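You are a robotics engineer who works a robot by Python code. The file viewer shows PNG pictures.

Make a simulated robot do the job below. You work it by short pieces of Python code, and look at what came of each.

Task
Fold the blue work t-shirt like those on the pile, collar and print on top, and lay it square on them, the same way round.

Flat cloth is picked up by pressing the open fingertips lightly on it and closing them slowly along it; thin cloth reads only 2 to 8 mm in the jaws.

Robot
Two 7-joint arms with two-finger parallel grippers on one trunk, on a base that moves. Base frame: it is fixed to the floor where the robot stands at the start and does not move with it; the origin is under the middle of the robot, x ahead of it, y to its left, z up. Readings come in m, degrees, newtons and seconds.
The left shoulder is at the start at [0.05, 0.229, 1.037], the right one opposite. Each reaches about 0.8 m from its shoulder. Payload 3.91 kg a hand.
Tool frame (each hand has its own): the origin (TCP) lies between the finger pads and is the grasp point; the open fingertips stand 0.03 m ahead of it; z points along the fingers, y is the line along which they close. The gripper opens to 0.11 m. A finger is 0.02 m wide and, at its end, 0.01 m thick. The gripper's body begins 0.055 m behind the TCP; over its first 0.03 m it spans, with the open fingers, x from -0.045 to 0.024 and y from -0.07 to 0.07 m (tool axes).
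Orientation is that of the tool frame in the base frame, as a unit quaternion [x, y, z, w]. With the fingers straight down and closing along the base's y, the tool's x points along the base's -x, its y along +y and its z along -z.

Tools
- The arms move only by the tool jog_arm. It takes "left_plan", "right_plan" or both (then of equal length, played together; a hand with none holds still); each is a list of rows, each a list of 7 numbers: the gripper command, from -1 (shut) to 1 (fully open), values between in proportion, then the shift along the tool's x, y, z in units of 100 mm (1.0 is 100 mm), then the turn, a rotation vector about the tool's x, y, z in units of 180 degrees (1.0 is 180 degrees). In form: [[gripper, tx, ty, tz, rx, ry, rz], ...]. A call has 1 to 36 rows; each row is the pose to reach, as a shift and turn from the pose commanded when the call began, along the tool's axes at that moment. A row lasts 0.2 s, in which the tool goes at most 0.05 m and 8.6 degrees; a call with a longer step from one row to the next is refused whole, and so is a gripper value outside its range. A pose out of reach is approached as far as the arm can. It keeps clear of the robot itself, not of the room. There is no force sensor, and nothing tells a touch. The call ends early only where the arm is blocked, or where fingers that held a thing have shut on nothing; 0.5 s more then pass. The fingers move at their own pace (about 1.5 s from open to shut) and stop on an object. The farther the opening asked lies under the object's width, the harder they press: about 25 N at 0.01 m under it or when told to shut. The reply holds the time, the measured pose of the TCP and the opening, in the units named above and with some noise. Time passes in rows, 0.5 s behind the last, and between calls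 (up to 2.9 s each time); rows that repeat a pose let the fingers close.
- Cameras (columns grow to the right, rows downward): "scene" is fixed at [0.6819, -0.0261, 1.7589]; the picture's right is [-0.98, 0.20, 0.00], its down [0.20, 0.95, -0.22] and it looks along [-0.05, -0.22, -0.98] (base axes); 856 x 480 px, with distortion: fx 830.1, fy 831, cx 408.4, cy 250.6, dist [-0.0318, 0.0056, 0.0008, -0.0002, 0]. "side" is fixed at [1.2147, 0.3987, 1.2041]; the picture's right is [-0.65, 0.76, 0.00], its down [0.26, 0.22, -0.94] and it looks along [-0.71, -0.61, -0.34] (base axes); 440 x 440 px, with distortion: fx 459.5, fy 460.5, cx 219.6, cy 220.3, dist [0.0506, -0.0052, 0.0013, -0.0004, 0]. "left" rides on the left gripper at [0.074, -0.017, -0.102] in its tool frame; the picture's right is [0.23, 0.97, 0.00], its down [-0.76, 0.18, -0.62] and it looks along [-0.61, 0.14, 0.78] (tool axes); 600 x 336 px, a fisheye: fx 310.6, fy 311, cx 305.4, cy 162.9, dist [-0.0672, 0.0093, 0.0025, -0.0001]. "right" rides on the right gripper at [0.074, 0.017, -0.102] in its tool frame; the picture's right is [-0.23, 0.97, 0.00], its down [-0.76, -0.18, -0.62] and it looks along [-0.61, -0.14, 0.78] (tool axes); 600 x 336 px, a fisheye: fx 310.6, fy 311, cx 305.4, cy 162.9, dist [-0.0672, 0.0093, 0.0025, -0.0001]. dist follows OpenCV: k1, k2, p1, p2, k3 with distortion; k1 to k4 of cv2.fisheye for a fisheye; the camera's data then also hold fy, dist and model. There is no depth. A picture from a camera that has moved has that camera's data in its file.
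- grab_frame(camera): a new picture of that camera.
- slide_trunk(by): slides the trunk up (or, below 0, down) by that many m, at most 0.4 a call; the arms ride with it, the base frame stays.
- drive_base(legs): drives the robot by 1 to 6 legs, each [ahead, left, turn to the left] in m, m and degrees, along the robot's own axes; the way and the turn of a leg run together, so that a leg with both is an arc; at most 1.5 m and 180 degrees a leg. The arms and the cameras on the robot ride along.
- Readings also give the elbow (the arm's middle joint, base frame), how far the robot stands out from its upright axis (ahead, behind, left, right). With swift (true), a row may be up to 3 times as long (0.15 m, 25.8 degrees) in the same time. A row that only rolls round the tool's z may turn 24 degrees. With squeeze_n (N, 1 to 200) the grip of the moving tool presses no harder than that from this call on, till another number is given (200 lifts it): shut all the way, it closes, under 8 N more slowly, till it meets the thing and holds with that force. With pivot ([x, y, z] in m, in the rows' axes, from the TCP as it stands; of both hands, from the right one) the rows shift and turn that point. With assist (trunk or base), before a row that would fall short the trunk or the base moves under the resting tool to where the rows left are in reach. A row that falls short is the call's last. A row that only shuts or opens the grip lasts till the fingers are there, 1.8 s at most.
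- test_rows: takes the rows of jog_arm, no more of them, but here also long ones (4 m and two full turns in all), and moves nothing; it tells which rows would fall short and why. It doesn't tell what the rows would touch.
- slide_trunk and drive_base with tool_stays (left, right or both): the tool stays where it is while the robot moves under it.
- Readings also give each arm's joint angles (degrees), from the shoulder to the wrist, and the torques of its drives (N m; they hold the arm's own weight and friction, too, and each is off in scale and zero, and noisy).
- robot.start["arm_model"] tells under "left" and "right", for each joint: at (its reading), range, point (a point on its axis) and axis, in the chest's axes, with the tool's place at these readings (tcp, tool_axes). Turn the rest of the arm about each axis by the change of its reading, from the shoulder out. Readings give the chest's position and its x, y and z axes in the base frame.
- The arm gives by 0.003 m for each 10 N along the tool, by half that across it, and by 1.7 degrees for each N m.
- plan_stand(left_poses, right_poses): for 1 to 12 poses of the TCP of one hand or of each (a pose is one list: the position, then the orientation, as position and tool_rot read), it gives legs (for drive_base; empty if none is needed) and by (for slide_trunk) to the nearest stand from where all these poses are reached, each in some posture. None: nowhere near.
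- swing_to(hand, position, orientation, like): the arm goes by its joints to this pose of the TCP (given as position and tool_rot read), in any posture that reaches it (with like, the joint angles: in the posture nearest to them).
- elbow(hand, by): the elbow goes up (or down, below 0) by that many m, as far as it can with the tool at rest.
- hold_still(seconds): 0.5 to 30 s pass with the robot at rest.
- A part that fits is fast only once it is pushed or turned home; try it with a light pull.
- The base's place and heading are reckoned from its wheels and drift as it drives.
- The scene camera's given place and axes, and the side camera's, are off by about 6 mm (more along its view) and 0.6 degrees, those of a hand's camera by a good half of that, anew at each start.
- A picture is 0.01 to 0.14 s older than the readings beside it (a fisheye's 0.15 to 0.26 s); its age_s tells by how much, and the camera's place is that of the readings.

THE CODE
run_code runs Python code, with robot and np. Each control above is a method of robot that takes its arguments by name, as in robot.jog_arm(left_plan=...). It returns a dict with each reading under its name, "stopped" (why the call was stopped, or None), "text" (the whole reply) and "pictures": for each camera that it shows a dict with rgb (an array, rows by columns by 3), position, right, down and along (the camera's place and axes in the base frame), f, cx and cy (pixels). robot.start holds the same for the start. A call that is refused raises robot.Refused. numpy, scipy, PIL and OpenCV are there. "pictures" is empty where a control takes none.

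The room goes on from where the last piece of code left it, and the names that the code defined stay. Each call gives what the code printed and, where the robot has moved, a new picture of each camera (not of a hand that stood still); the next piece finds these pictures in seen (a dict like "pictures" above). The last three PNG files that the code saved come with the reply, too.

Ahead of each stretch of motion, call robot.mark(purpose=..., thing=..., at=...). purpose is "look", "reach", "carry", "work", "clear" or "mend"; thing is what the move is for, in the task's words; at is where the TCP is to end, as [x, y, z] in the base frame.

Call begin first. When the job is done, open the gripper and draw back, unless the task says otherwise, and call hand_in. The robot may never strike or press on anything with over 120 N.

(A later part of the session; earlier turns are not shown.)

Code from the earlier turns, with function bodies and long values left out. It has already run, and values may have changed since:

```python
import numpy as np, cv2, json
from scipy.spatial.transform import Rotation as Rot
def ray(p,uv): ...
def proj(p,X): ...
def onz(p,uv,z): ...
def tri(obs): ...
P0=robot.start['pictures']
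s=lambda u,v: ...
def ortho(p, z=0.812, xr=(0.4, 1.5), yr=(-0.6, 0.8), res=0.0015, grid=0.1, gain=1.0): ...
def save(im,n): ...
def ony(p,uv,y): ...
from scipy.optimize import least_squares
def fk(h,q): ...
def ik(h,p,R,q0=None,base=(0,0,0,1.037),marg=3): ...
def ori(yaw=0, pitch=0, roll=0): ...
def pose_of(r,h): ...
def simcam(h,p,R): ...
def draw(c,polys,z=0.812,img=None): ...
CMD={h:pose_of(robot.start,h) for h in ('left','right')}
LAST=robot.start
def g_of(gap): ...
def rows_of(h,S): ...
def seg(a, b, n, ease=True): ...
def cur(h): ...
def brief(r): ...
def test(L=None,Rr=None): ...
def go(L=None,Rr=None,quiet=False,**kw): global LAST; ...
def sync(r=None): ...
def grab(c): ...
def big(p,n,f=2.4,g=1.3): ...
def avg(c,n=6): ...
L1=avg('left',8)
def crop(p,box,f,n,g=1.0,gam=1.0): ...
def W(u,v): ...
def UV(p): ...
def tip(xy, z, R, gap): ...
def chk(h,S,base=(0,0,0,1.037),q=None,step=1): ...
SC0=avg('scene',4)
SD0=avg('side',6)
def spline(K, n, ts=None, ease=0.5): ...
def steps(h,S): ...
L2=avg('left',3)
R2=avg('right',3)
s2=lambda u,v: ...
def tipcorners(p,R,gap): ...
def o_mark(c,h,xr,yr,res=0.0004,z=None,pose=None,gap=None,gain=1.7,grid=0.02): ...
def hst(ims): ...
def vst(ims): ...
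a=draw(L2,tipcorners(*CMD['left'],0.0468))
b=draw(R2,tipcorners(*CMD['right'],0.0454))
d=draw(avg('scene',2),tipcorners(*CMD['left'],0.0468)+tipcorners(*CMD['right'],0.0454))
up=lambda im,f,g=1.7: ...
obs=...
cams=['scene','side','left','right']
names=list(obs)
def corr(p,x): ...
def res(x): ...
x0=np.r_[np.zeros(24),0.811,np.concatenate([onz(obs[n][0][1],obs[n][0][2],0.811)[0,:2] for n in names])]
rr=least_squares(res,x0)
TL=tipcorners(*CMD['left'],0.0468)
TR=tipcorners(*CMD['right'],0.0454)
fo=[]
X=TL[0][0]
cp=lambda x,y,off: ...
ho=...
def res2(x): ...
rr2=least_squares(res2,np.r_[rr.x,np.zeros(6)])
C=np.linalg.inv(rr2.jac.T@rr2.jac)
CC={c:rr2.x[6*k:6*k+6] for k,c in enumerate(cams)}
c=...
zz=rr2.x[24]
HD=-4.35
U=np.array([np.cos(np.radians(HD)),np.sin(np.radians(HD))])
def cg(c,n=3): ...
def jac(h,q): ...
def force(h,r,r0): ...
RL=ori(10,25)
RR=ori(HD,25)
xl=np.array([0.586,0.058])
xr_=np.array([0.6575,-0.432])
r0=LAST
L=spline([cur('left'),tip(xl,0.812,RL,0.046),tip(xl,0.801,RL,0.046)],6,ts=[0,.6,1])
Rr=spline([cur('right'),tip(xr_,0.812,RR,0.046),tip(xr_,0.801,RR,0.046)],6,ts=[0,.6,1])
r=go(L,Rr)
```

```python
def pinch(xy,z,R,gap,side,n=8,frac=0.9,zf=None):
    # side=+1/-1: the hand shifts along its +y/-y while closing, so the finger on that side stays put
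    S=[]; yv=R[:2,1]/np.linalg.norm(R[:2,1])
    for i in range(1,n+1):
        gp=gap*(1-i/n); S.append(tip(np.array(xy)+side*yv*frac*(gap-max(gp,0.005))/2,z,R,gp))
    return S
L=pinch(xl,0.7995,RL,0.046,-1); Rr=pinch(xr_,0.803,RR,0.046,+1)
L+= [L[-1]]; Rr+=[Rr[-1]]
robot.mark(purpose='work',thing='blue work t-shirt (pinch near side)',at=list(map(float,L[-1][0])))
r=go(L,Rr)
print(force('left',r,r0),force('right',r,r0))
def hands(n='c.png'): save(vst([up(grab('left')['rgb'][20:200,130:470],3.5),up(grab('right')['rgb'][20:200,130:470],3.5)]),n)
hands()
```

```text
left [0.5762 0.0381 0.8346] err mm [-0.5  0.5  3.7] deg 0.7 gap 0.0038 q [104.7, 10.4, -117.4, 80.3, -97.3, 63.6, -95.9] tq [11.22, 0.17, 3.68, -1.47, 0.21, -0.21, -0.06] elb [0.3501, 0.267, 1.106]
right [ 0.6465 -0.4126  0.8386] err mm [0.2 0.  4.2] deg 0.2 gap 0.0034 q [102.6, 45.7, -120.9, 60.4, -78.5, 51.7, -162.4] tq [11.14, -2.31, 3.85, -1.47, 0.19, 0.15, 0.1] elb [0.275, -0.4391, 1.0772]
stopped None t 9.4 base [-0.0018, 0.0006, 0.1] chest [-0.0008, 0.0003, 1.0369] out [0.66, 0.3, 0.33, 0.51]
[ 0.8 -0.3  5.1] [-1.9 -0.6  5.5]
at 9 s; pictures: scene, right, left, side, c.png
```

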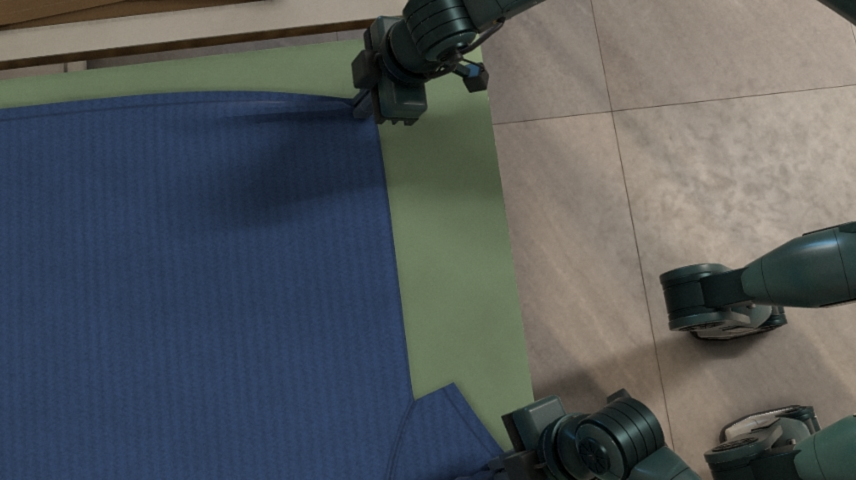

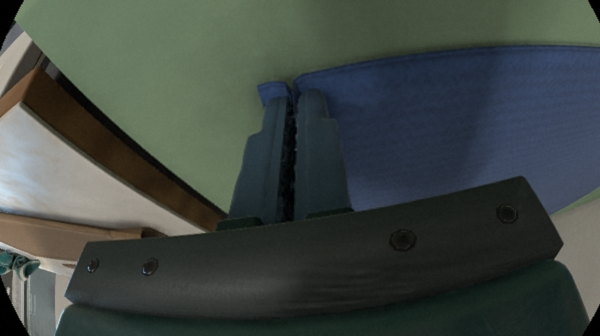

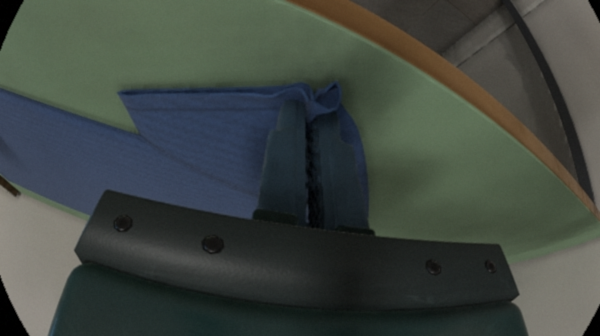

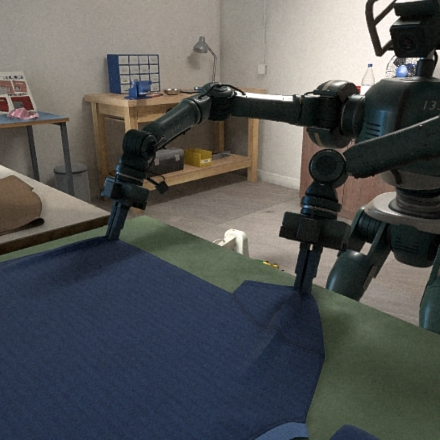

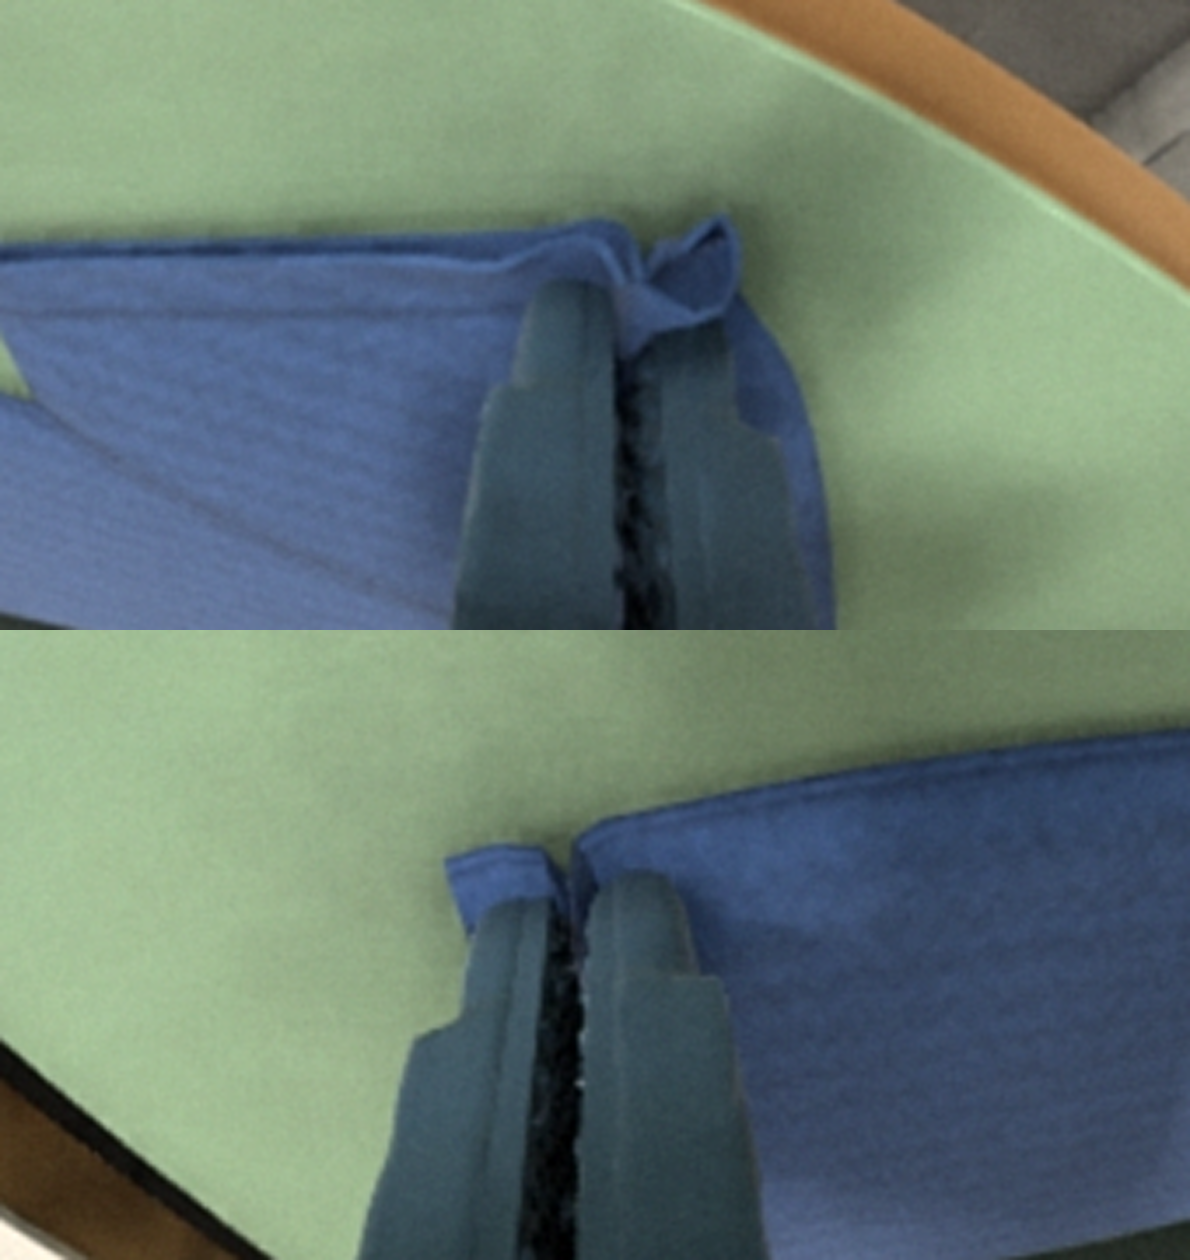

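```python
def tipxy(h,pose=None):
    p,R=(pose or CMD[h])[:2]; return (p+0.03*R[:,2])
GL=UV(tipxy('left')); GRr=UV(tipxy('right')); print(GL,GRr)
D=0.19
def K(u,v,z,yaw,pitch,gap=0,roll=0): return tip(W(u,v),z,ori(yaw,pitch,roll),gap)
L=spline([cur('left'),K(GL[0]-0.015,GL[1],0.818,10,25),K(GL[0]-D,GL[1],0.825,10,20)],13,ts=[0,.18,1])
Rr=spline([cur('right'),K(GRr[0]-0.015,GRr[1],0.820,HD,25),K(GRr[0]-D,GRr[1],0.827,HD,20)],13,ts=[0,.18,1])
print(steps('left',L)); test(L,Rr)
robot.mark(purpose='work',thing='blue work t-shirt (draw it into reach)',at=list(map(float,L[-1][0])))
r=go(L,Rr)
def views(xr=(0.3,1.2),yr=(-0.56,0.34),z=0.805,res=0.0012,cs=('scene','side'),n='o.png',gain=1.7):
    global PIC
    PIC={c:cg(c,2) for c in cs}
    save(hst([ortho(PIC[c],z=z,xr=xr,yr=yr,res=res,gain=gain,grid=0.05) for c in cs]),n)
views()
```

```text
[-0.3381225   0.50564066] [-0.23423524  0.05879975]
(np.float64(0.022), np.float64(0.7))
every row is in reach
left [0.3891 0.0528 0.8571] err mm [-0.5  0.3  0.5] deg 0.2 gap 0.0038 q [115.4, 19.6, -114.6, 121.4, -96.7, 71.4, -68.8] tq [10.6, 0.9, 4.91, -2.32, -0.15, 0.08, -0.09] elb [0.3231, 0.3158, 1.1572]
right [ 0.4594 -0.398   0.8588] err mm [0.2 0.4 0.2] deg 0.2 gap 0.0034 q [117.6, 77.9, -121.1, 110.3, -98.3, 67.9, -142.1] tq [8.16, -4.91, 6.53, -1.0, -0.06, 0.06, 0.05] elb [0.127, -0.529, 1.0659]
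stopped None t 12.4 base [-0.0018, 0.0006, 0.1] chest [0.0001, -0.0, 1.0373] out [0.48, 0.3, 0.38, 0.59]
at 13 s; pictures: scene, right, left, side, o.png
```

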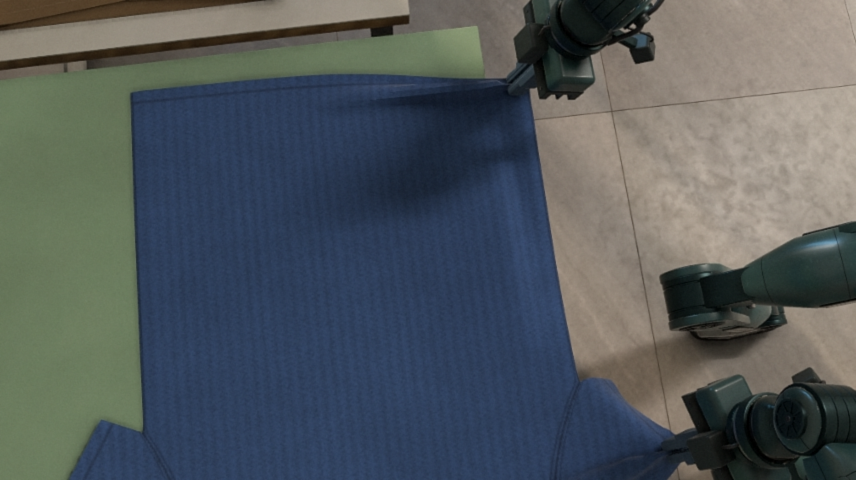

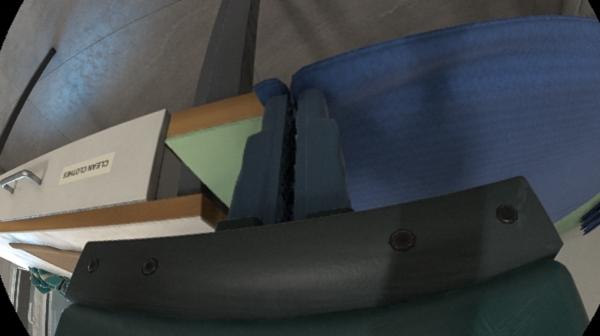

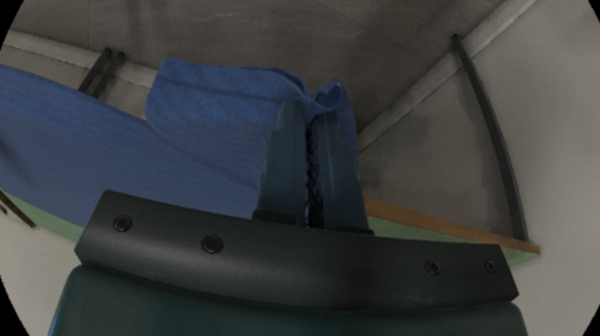

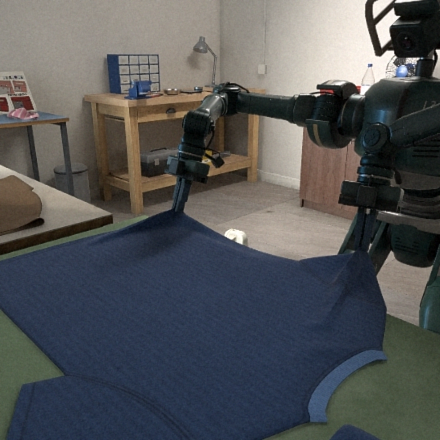

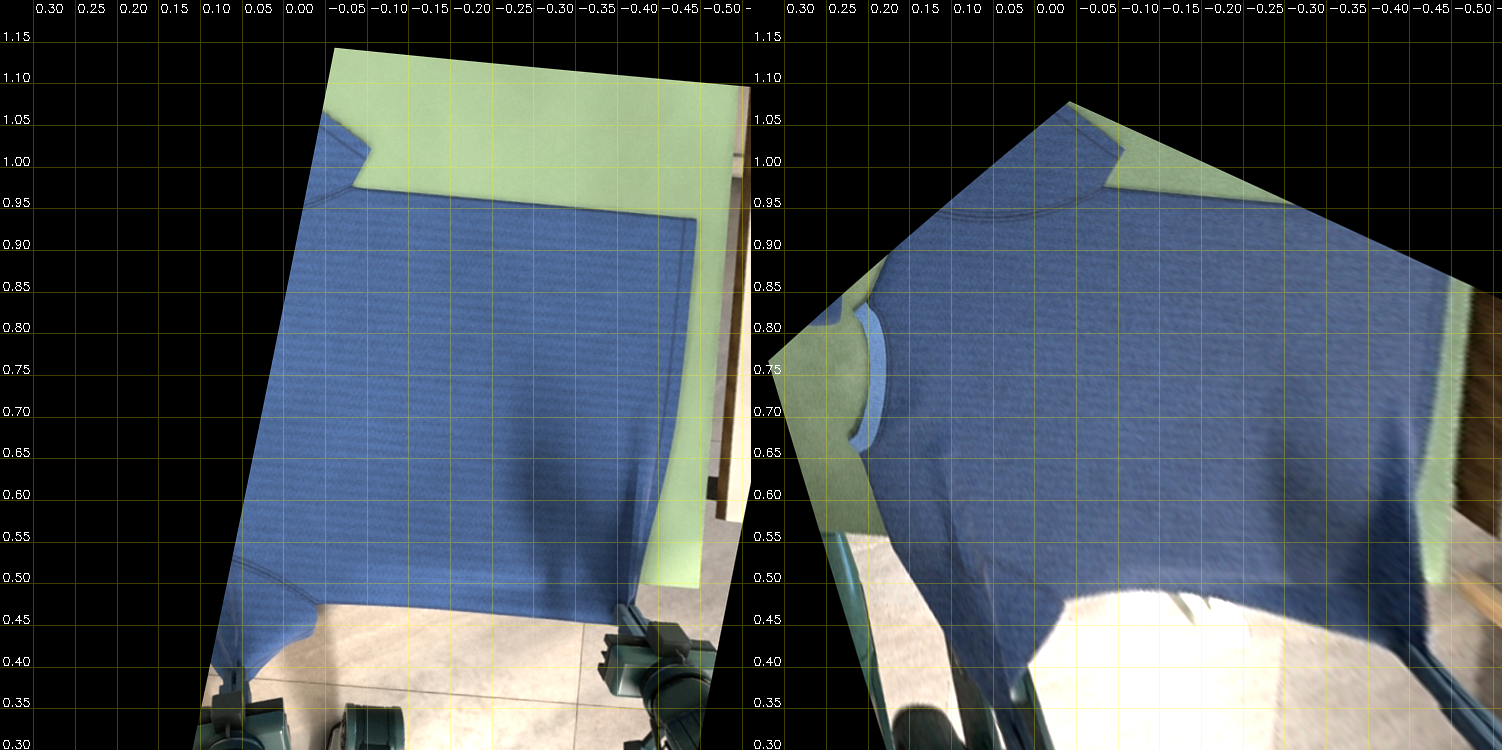

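```python
HD=-4.8; O=np.array([0.691,-0.473]); U=np.array([np.cos(np.radians(HD)),np.sin(np.radians(HD))]); V=np.array([-U[1],U[0]])
GL=UV(tipxy('left')); GRr=UV(tipxy('right')); print(GL,GRr)
def arc(uf,r,v,phi,z0,yaw,pitch,sgn=1,k=None,roll=0):
    f=np.radians(phi); k=(1-0.07*np.sin(2*f)**2-0.05*np.sin(f)**2) if k is None else k
    return K(uf-sgn*r*k*np.cos(f),v,z0+r*k*np.sin(f),yaw,pitch,0,roll)
L=spline([cur('left'),arc(-0.14,0.198,GL[1],45,0.805,4,15),arc(-0.14,0.198,GL[1],88,0.805,HD,8)],11,ts=[0,.46,1])
Rr=spline([cur('right'),arc(-0.14,0.094,GRr[1],45,0.809,HD,8),arc(-0.14,0.094,GRr[1],88,0.809,HD,-8)],11,ts=[0,.46,1])
print(steps('left',L),steps('right',Rr)); test(L,Rr)
B2=(0.305,-0.17,-4.8,1.037)
ql=chk('left',[L[-1],K(0.055,GL[1],0.815,-19,-25),K(0.338,0.524,0.8,-19,35)],B2)
qr=chk('right',[Rr[-1],K(-0.049,GRr[1],0.815,HD,-35),K(0.234,0.04,0.8,HD,10)],B2)
robot.mark(purpose='work',thing='blue work t-shirt (fold near side in)',at=list(map(float,L[-1][0])))
r=go(L,Rr)
```

```text
[-0.33434585  0.5010214 ] [-0.22695235  0.05501019]
(np.float64(0.029), np.float64(2.3)) (np.float64(0.014), np.float64(3.3))
every row is in reach
l 0 [0.583 0.039 1.024] [ 137   68  -93  139  -55  100 -106] 0.000 0.0 elb [0.14 0.51 0.1 ]
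l 1 [0.8   0.018 0.846] [  99   33 -109   76  -68  101 -154] 0.000 0.0 elb [0.32 0.38 0.04]
l 2 [1.055 0.026 0.83 ] [  89   29 -102   49  -90   45 -169] 0.005 2.4 elb [ 0.33  0.36 -0.01]
r 0 [ 0.557 -0.407  0.929] [ 131   61 -115  137  -61   87 -110] 0.000 0.0 elb [ 0.18 -0.49  0.1 ]
r 1 [ 0.664 -0.416  0.845] [ 106   41 -118   96  -54   95 -133] 0.000 0.0 elb [ 0.29 -0.42  0.06]
r 2 [ 0.922 -0.452  0.831] [ 101   25 -119   57  -73   67 -152] 0.000 0.0 elb [ 0.34 -0.34  0.05]
left [0.5822 0.0391 1.0243] err mm [-0.5  0.2  0.3] deg 0.2 gap 0.0038 q [114.0, 5.4, -100.7, 51.2, -71.4, 92.5, -139.8] tq [15.43, 1.08, 3.93, -2.95, -0.03, -0.09, -0.05] elb [0.3351, 0.239, 1.1589]
right [ 0.5566 -0.406   0.929 ] err mm [-0.6  0.6 -0.3] deg 0.3 gap 0.0034 q [110.8, 40.9, -118.4, 50.7, -67.7, 97.1, -169.4] tq [14.76, -2.14, 4.22, -2.02, -0.05, 0.28, 0.17] elb [0.2828, -0.4189, 1.1139]
stopped None t 15.6 base [-0.0018, 0.0006, 0.1] chest [-0.0001, 0.0, 1.036] out [0.62, 0.3, 0.3, 0.49]
at 16 s; pictures: scene, right, left, side
```

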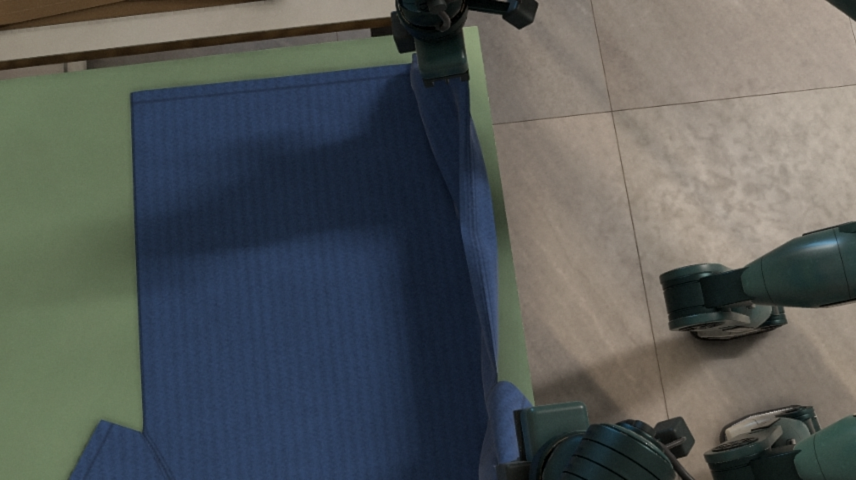

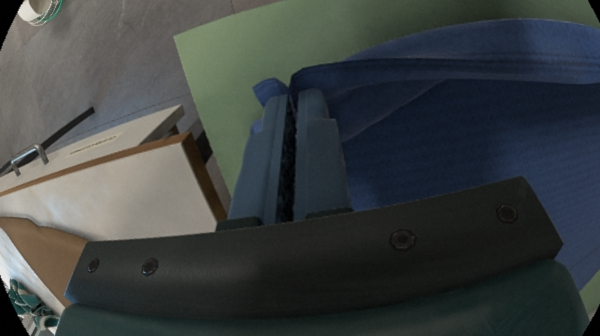

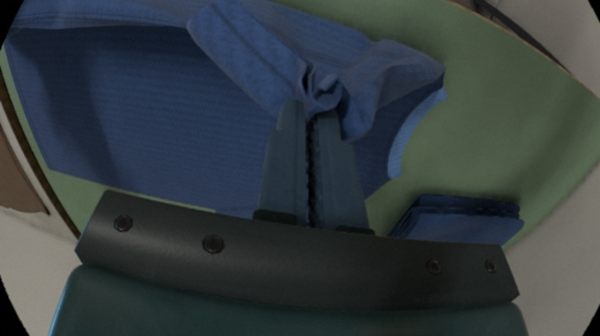

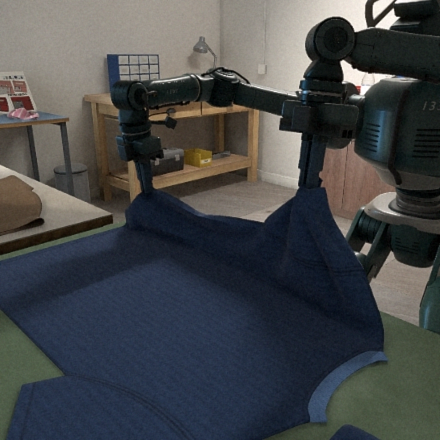

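```python
def drive_to(x,y,hd,**kw):
    global LAST
    bx,by,bh=LAST['robot x, y, heading']; th=hd-bh
    a=np.radians(bh+th/2); d=np.array([x-bx,y-by]); sn=np.sinc(np.radians(th)/2/np.pi)
    leg=[float((d[0]*np.cos(a)+d[1]*np.sin(a))/sn),float((-d[0]*np.sin(a)+d[1]*np.cos(a))/sn),float(th)]
    r=robot.drive_base(legs=[leg],**kw); LAST=r; print(leg); brief(r)
    if r['stopped']: print(r['text'])
    return r
robot.mark(purpose='work',thing='blue work t-shirt (step up to fold near side in)',at=list(map(float,CMD['left'][0])))
r=drive_to(0.298,-0.168,-4.8,tool_stays='both')
print(r['text'])
```

```text
[0.3065545086831673, -0.15621288599557864, -4.8999999999999995]
left [0.5852 0.0418 1.0241] err mm [2.5 2.9 0.1] deg 0.8 gap 0.0038 q [138.1, 67.2, -95.6, 137.6, -55.9, 99.6, -107.3] tq [5.25, -5.12, 3.26, -4.22, -0.16, -0.13, -0.09] elb [0.4849, 0.3247, 1.1381]
right [ 0.5639 -0.4045  0.9291] err mm [ 6.7  2.1 -0.2] deg 0.6 gap 0.0034 q [129.8, 60.3, -114.5, 135.7, -61.3, 87.5, -110.5] tq [6.87, -3.59, 4.65, -2.43, 0.24, 0.34, 0.08] elb [0.4521, -0.672, 1.139]
stopped None t 23.4 base [0.3024, -0.1643, -4.3] chest [0.3037, -0.1697, 1.0366] out [0.35, 0.3, 0.56, 0.56]
time: 23.4
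left_position: [0.5852, 0.0418, 1.0241]
left_tool_rot: [0.035, 0.997, -0.003, 0.067]
left_finger_gap: 0.0038
left_joint angles: [138.1, 67.2, -95.6, 137.6, -55.9, 99.6, -107.3]
left_joint torques: [5.25, -5.12, 3.26, -4.22, -0.16, -0.13, -0.09]
left_elbow: [0.4849, 0.3247, 1.1381]
right_position: [0.5639, -0.4045, 0.9291]
right_tool_rot: [0.037, 0.997, 0.002, -0.072]
right_finger_gap: 0.0034
right_joint angles: [129.8, 60.3, -114.5, 135.7, -61.3, 87.5, -110.5]
right_joint torques: [6.87, -3.59, 4.65, -2.43, 0.24, 0.34, 0.08]
right_elbow: [0.4521, -0.672, 1.139]
trunk travel left (down, up): [-0.257, 0.246]
robot x, y, heading: [0.3024, -0.1643, -4.3]
stands out: [0.35, 0.3, 0.56, 0.56]
chest position: [0.3037, -0.1697, 1.0366]
chest axes: [[0.9972, -0.0753, 0.0002], [0.0753, 0.9972, -0.0001], [-0.0002, 0.0001, 1.0]]
at 23 s; pictures: scene, right, left, side
```

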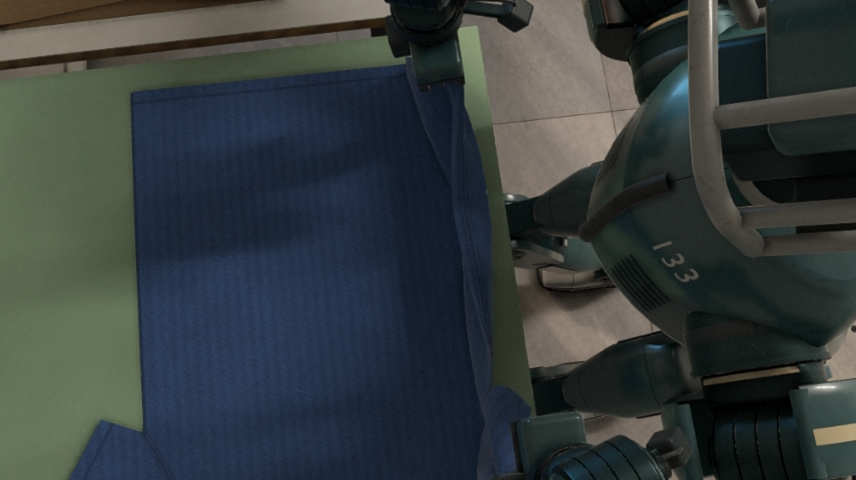

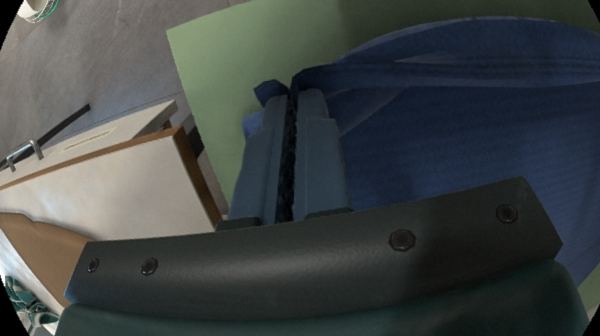

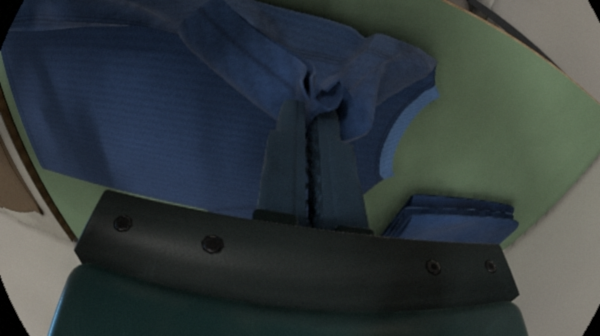

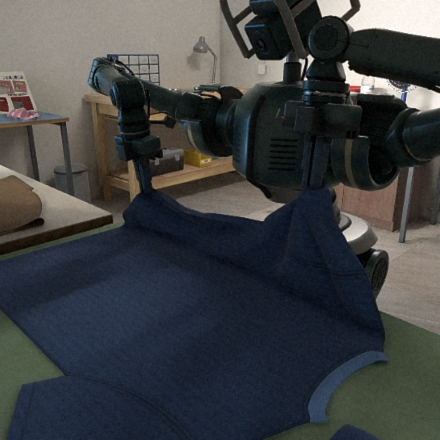

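```python
sync()
print(UV(tipxy('left')),UV(tipxy('right')))
L=spline([cur('left'),arc(-0.14,0.198,0.504,135,0.808,-11,-14,k=0.97),K(0.052,0.504,0.828,-17,-28)],12,ts=[0,.53,1])
Rr=spline([cur('right'),arc(-0.14,0.094,0.053,135,0.812,HD,-26,k=0.98),K(-0.050,0.053,0.826,HD,-38)],12,ts=[0,.53,1])
print(steps('left',L),steps('right',Rr)); test(L,Rr)
robot.mark(purpose='work',thing='blue work t-shirt (fold near side in)',at=list(map(float,L[-1][0])))
r=go(L,Rr)
def uvortho(p,z=0.806,ur=(-0.22,0.42),vr=(-0.06,0.76),res=0.001,grid=0.05,gain=1.7,lines=(-0.14,0.14)):
    us=np.arange(ur[1],ur[0],-res); vs=np.arange(vr[1],vr[0],-res); A,B=np.meshgrid(us,vs,indexing='ij')
    XY=O+A[...,None]*U+B[...,None]*V
    uv=proj(p,np.c_[XY.reshape(-1,2),np.full(A.size,z)]).astype(np.float32).reshape(A.shape+(2,))
    im=np.clip(cv2.remap(p['rgb'],uv[...,0],uv[...,1],cv2.INTER_CUBIC)*float(gain),0,255).astype(np.uint8); ov=im.copy()
    for x in np.arange(np.ceil(ur[0]/grid)*grid,ur[1],grid):
        rr_=int(round((ur[1]-x)/res)); cv2.line(ov,(0,rr_),(im.shape[1],rr_),(255,255,0),1)
        for I in (im,ov): cv2.putText(I,'%.2f'%x,(2,rr_-2),0,0.4,(255,255,255),1)
    for y in np.arange(np.ceil(vr[0]/grid)*grid,vr[1],grid):
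        c=int(round((vr[1]-y)/res)); cv2.line(ov,(c,0),(c,im.shape[0]),(255,255,0),1)
        for I in (im,ov): cv2.putText(I,'%.2f'%y,(c+2,12),0,0.4,(255,255,255),1)
    im=cv2.addWeighted(im,0.85,ov,0.15,0); ov=im.copy()
    for x in lines: rr_=int(round((ur[1]-x)/res)); cv2.line(ov,(0,rr_),(im.shape[1],rr_),(255,0,0),1)
    return cv2.addWeighted(im,0.5,ov,0.5,0)
def uviews(cs=('scene','side'),n='o.png',**kw):
    global PIC
    PIC={c:cg(c,3) for c in cs}
    save(vst([uvortho(PIC[c],gain=(2.3 if c=='side' else 1.7),**kw) for c in cs]),n)
uviews(ur=(-0.22,0.3),res=0.0008)
```

```text
[-0.14449083  0.50415722] [-0.13669463  0.05754282]
(np.float64(0.029), np.float64(4.2)) (np.float64(0.014), np.float64(3.3))
every row is in reach
left [0.7983 0.0202 0.8594] err mm [-0.2 -0.6  0.2] deg 0.2 gap 0.0038 q [101.1, 31.0, -111.2, 72.1, -64.1, 104.1, -154.4] tq [14.71, -0.31, 5.13, -1.72, 0.09, 0.29, -0.04] elb [0.6529, 0.177, 1.0821]
right [ 0.6637 -0.4176  0.8553] err mm [-0.3 -0.1 -0.5] deg 0.3 gap 0.0034 q [107.0, 41.0, -119.7, 94.0, -50.4, 97.6, -134.9] tq [12.54, -0.89, 5.49, -1.11, 0.32, 0.52, 0.15] elb [0.5591, -0.6092, 1.098]
stopped None t 26.5 base [0.3025, -0.1643, -4.3] chest [0.3037, -0.1699, 1.0357] out [0.62, 0.3, 0.44, 0.49]
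at 26 s; pictures: scene, right, left, side, o.png
```

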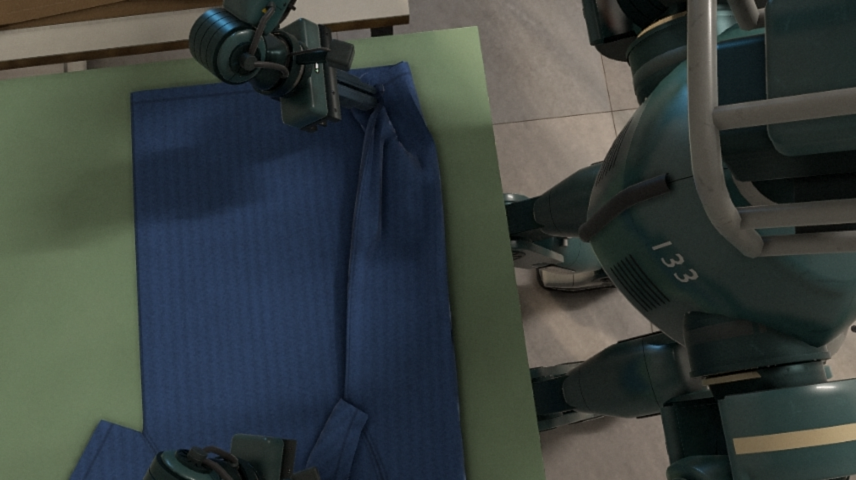

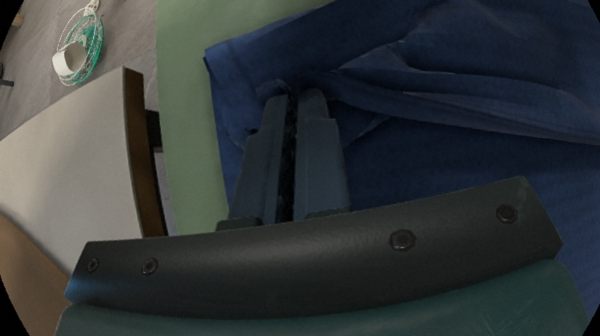

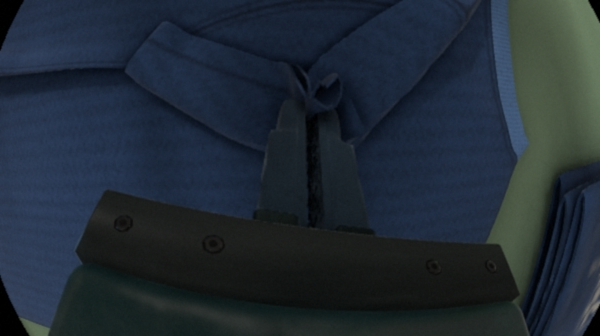

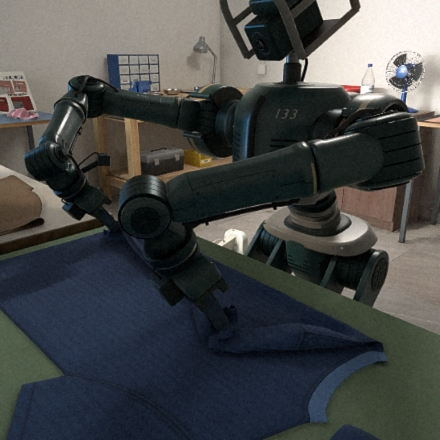

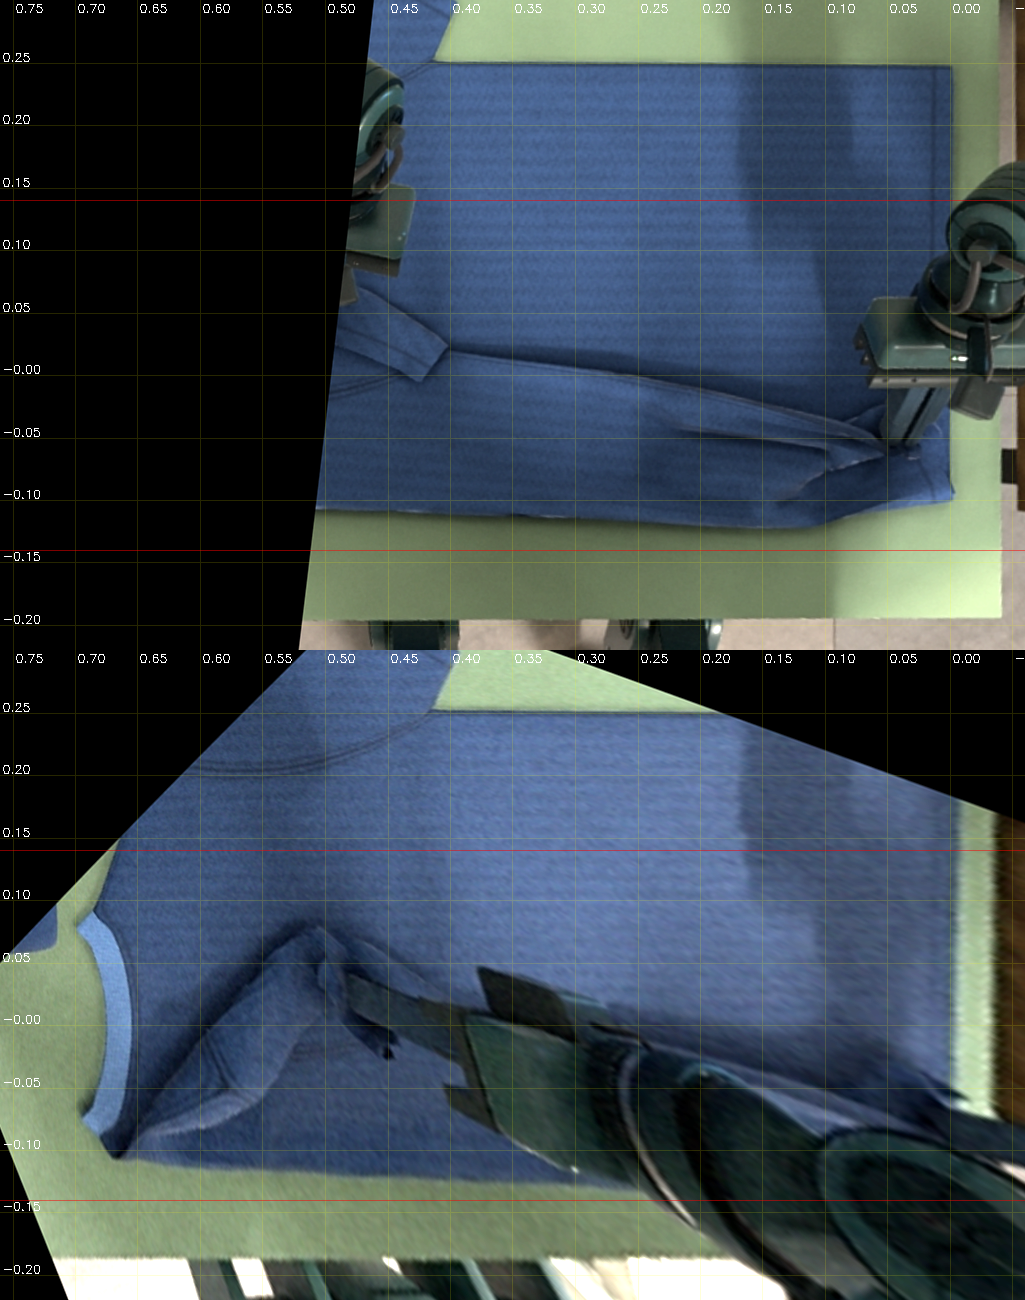

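```python
L=spline([cur('left'),K(-0.02,0.504,0.915,-13,-20),K(-0.150,0.506,0.968,-8,-12)],10,ts=[0,.46,1])
Rr=spline([cur('right'),K(-0.085,0.048,0.868,HD,-38),K(-0.155,0.042,0.872,HD,-38)],10,ts=[0,.46,1])
print(steps('left',L),steps('right',Rr)); test(L,Rr)
robot.mark(purpose='mend',thing='blue work t-shirt (near fold too narrow)',at=list(map(float,L[-1][0])))
r=go(L,Rr)
uviews(ur=(-0.22,0.3),res=0.0008)
```

```text
(np.float64(0.032), np.float64(2.4)) (np.float64(0.015), np.float64(0.0))
every row is in reach
left [0.5897 0.043  0.9992] err mm [-0.3  0.1 -0.2] deg 0.2 gap 0.0038 q [129.8, 62.9, -101.2, 129.2, -49.7, 102.9, -115.4] tq [7.18, -3.51, 4.33, -3.35, 0.12, 0.14, -0.08] elb [0.5148, 0.312, 1.136]
right [ 0.5586 -0.4195  0.9016] err mm [ 0.1  0.2 -0.2] deg 0.2 gap 0.0034 q [117.0, 55.3, -119.1, 120.0, -47.4, 97.1, -121.7] tq [8.74, -2.75, 5.03, -1.29, 0.67, 0.71, 0.07] elb [0.492, -0.659, 1.1151]
stopped None t 28.9 base [0.3025, -0.1643, -4.3] chest [0.3038, -0.17, 1.0368] out [0.45, 0.3, 0.56, 0.54]
at 30 s; pictures: scene, right, left, side, o.png
```

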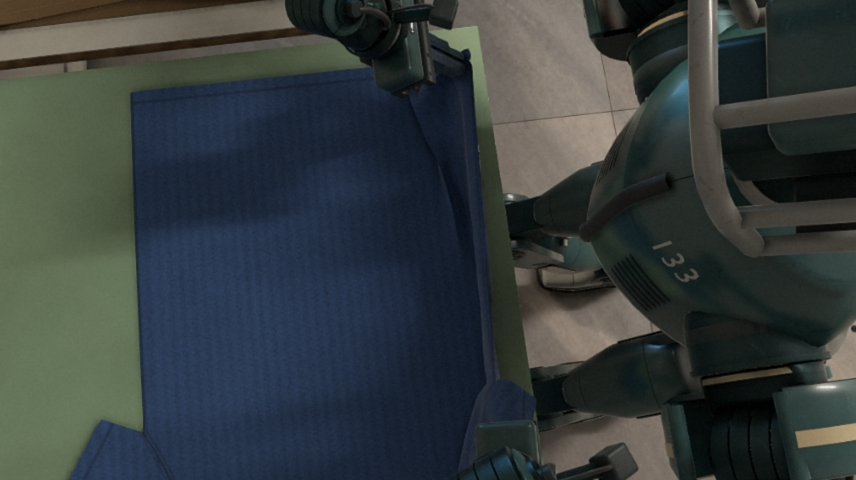

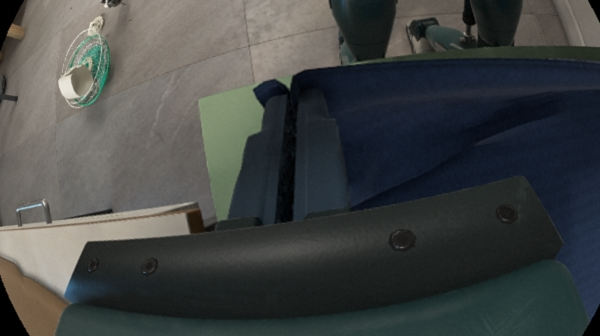

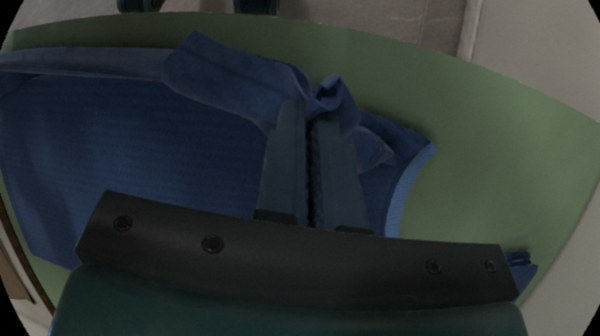

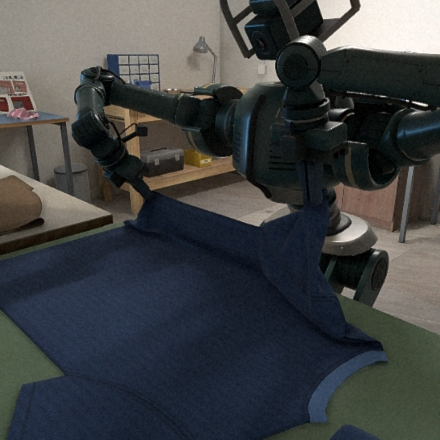

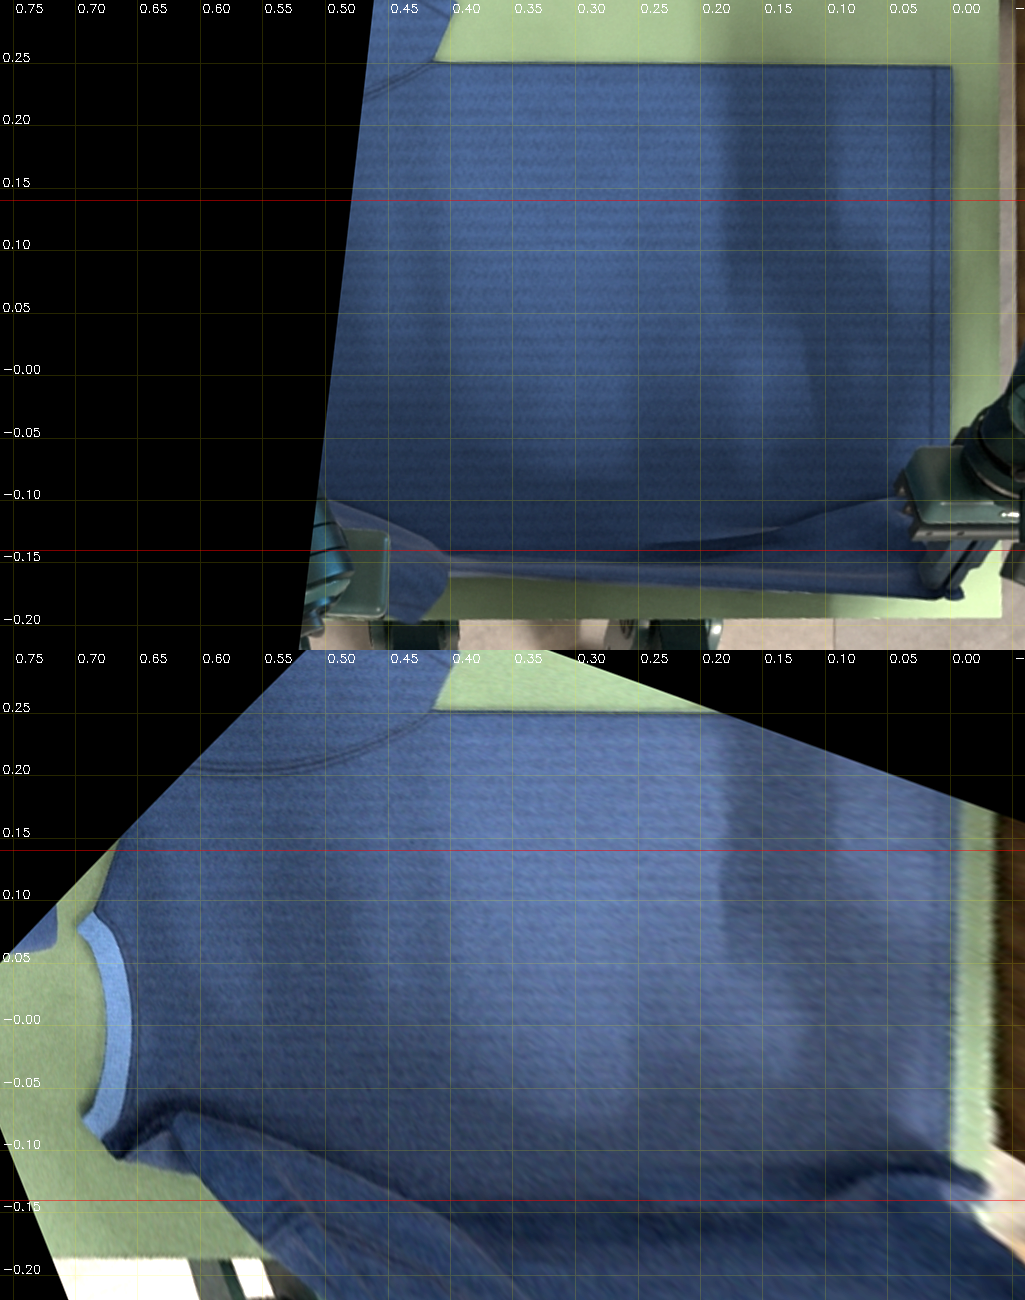

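```python
L=spline([cur('left'),K(-0.205,0.505,0.965,-3,-24),K(-0.262,0.503,0.935,0,-34)],6,ts=[0,.48,1])
Rr=spline([cur('right'),K(-0.180,0.042,0.860,HD,-38),K(-0.200,0.042,0.842,HD,-38)],6,ts=[0,.48,1])
print(steps('left',L),steps('right',Rr)); test(L,Rr)
B=lambda:(LAST['chest position'][0],LAST['chest position'][1],LAST['robot x, y, heading'][2],LAST['chest position'][2])
chk('left',L,B())
```

```text
(np.float64(0.023), np.float64(5.1)) (np.float64(0.011), np.float64(0.0))
every row is in reach
l 0 [0.578 0.044 0.999] [ 130   63 -102  130  -47  104 -113] 0.000 0.0 elb [0.17 0.5  0.1 ]
l 1 [0.56  0.045 0.998] [ 130   64 -102  131  -43  104 -110] 0.000 0.0 elb [0.17 0.5  0.1 ]
l 2 [0.539 0.047 0.996] [ 130   65 -103  133  -39  104 -107] 0.000 0.0 elb [0.17 0.5  0.09]
l 3 [0.518 0.048 0.988] [ 129   67 -104  136  -36  104 -105] 0.000 0.0 elb [0.16 0.51 0.08]
l 4 [0.5   0.049 0.975] [ 128   69 -106  139  -35  102 -103] 0.000 0.0 elb [0.15 0.51 0.07]
l 5 [0.489 0.05  0.965] [ 142   68 -124  141  -34   97 -108] 0.001 0.2 elb [0.14 0.51 0.1 ]
at 30 s; pictures: scene, side
```

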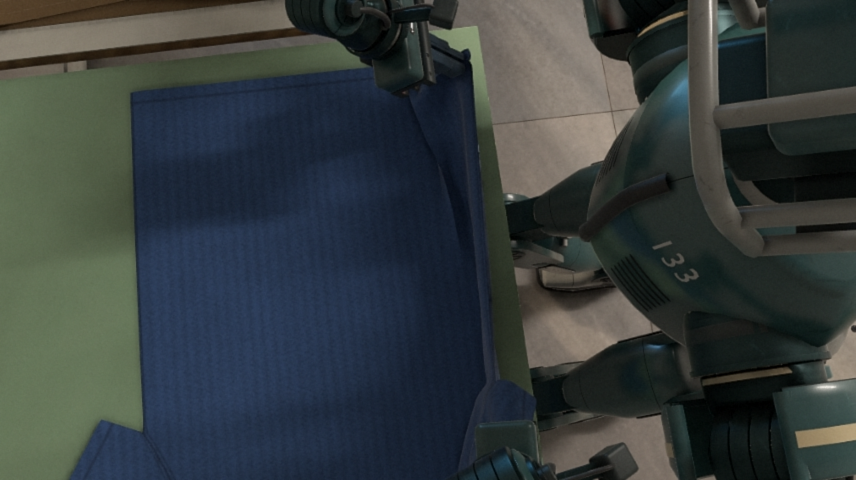

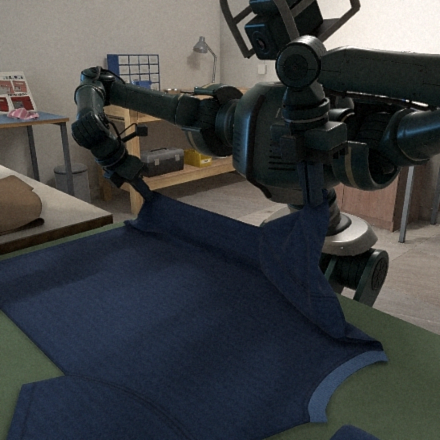

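```python
L=spline([cur('left'),K(-0.205,0.505,0.965,-3,-24),K(-0.252,0.503,0.942,0,-34)],6,ts=[0,.5,1])
robot.mark(purpose='mend',thing='blue work t-shirt (near fold too narrow)',at=list(map(float,L[-1][0])))
r=go(L,Rr)
uviews(ur=(-0.22,0.3),res=0.0008)
```

```text
left [0.4983 0.0493 0.9725] err mm [-0.4 -0.   0. ] deg 0.3 gap 0.0038 q [127.3, 69.2, -106.8, 138.9, -34.8, 101.8, -103.0] tq [5.45, -3.79, 3.69, -2.66, 0.48, 0.1, -0.07] elb [0.4968, 0.3291, 1.1099]
right [ 0.5133 -0.4155  0.8716] err mm [-0.3  0.5 -0.2] deg 0.1 gap 0.0034 q [115.4, 59.4, -122.2, 129.9, -51.9, 91.2, -117.8] tq [7.79, -2.84, 4.51, -0.33, 0.58, 0.54, 0.13] elb [0.477, -0.6721, 1.101]
stopped None t 31.4 base [0.3025, -0.1643, -4.3] chest [0.3037, -0.1699, 1.0363] out [0.4, 0.3, 0.57, 0.56]
at 32 s; pictures: scene, right, left, side, o.png
```

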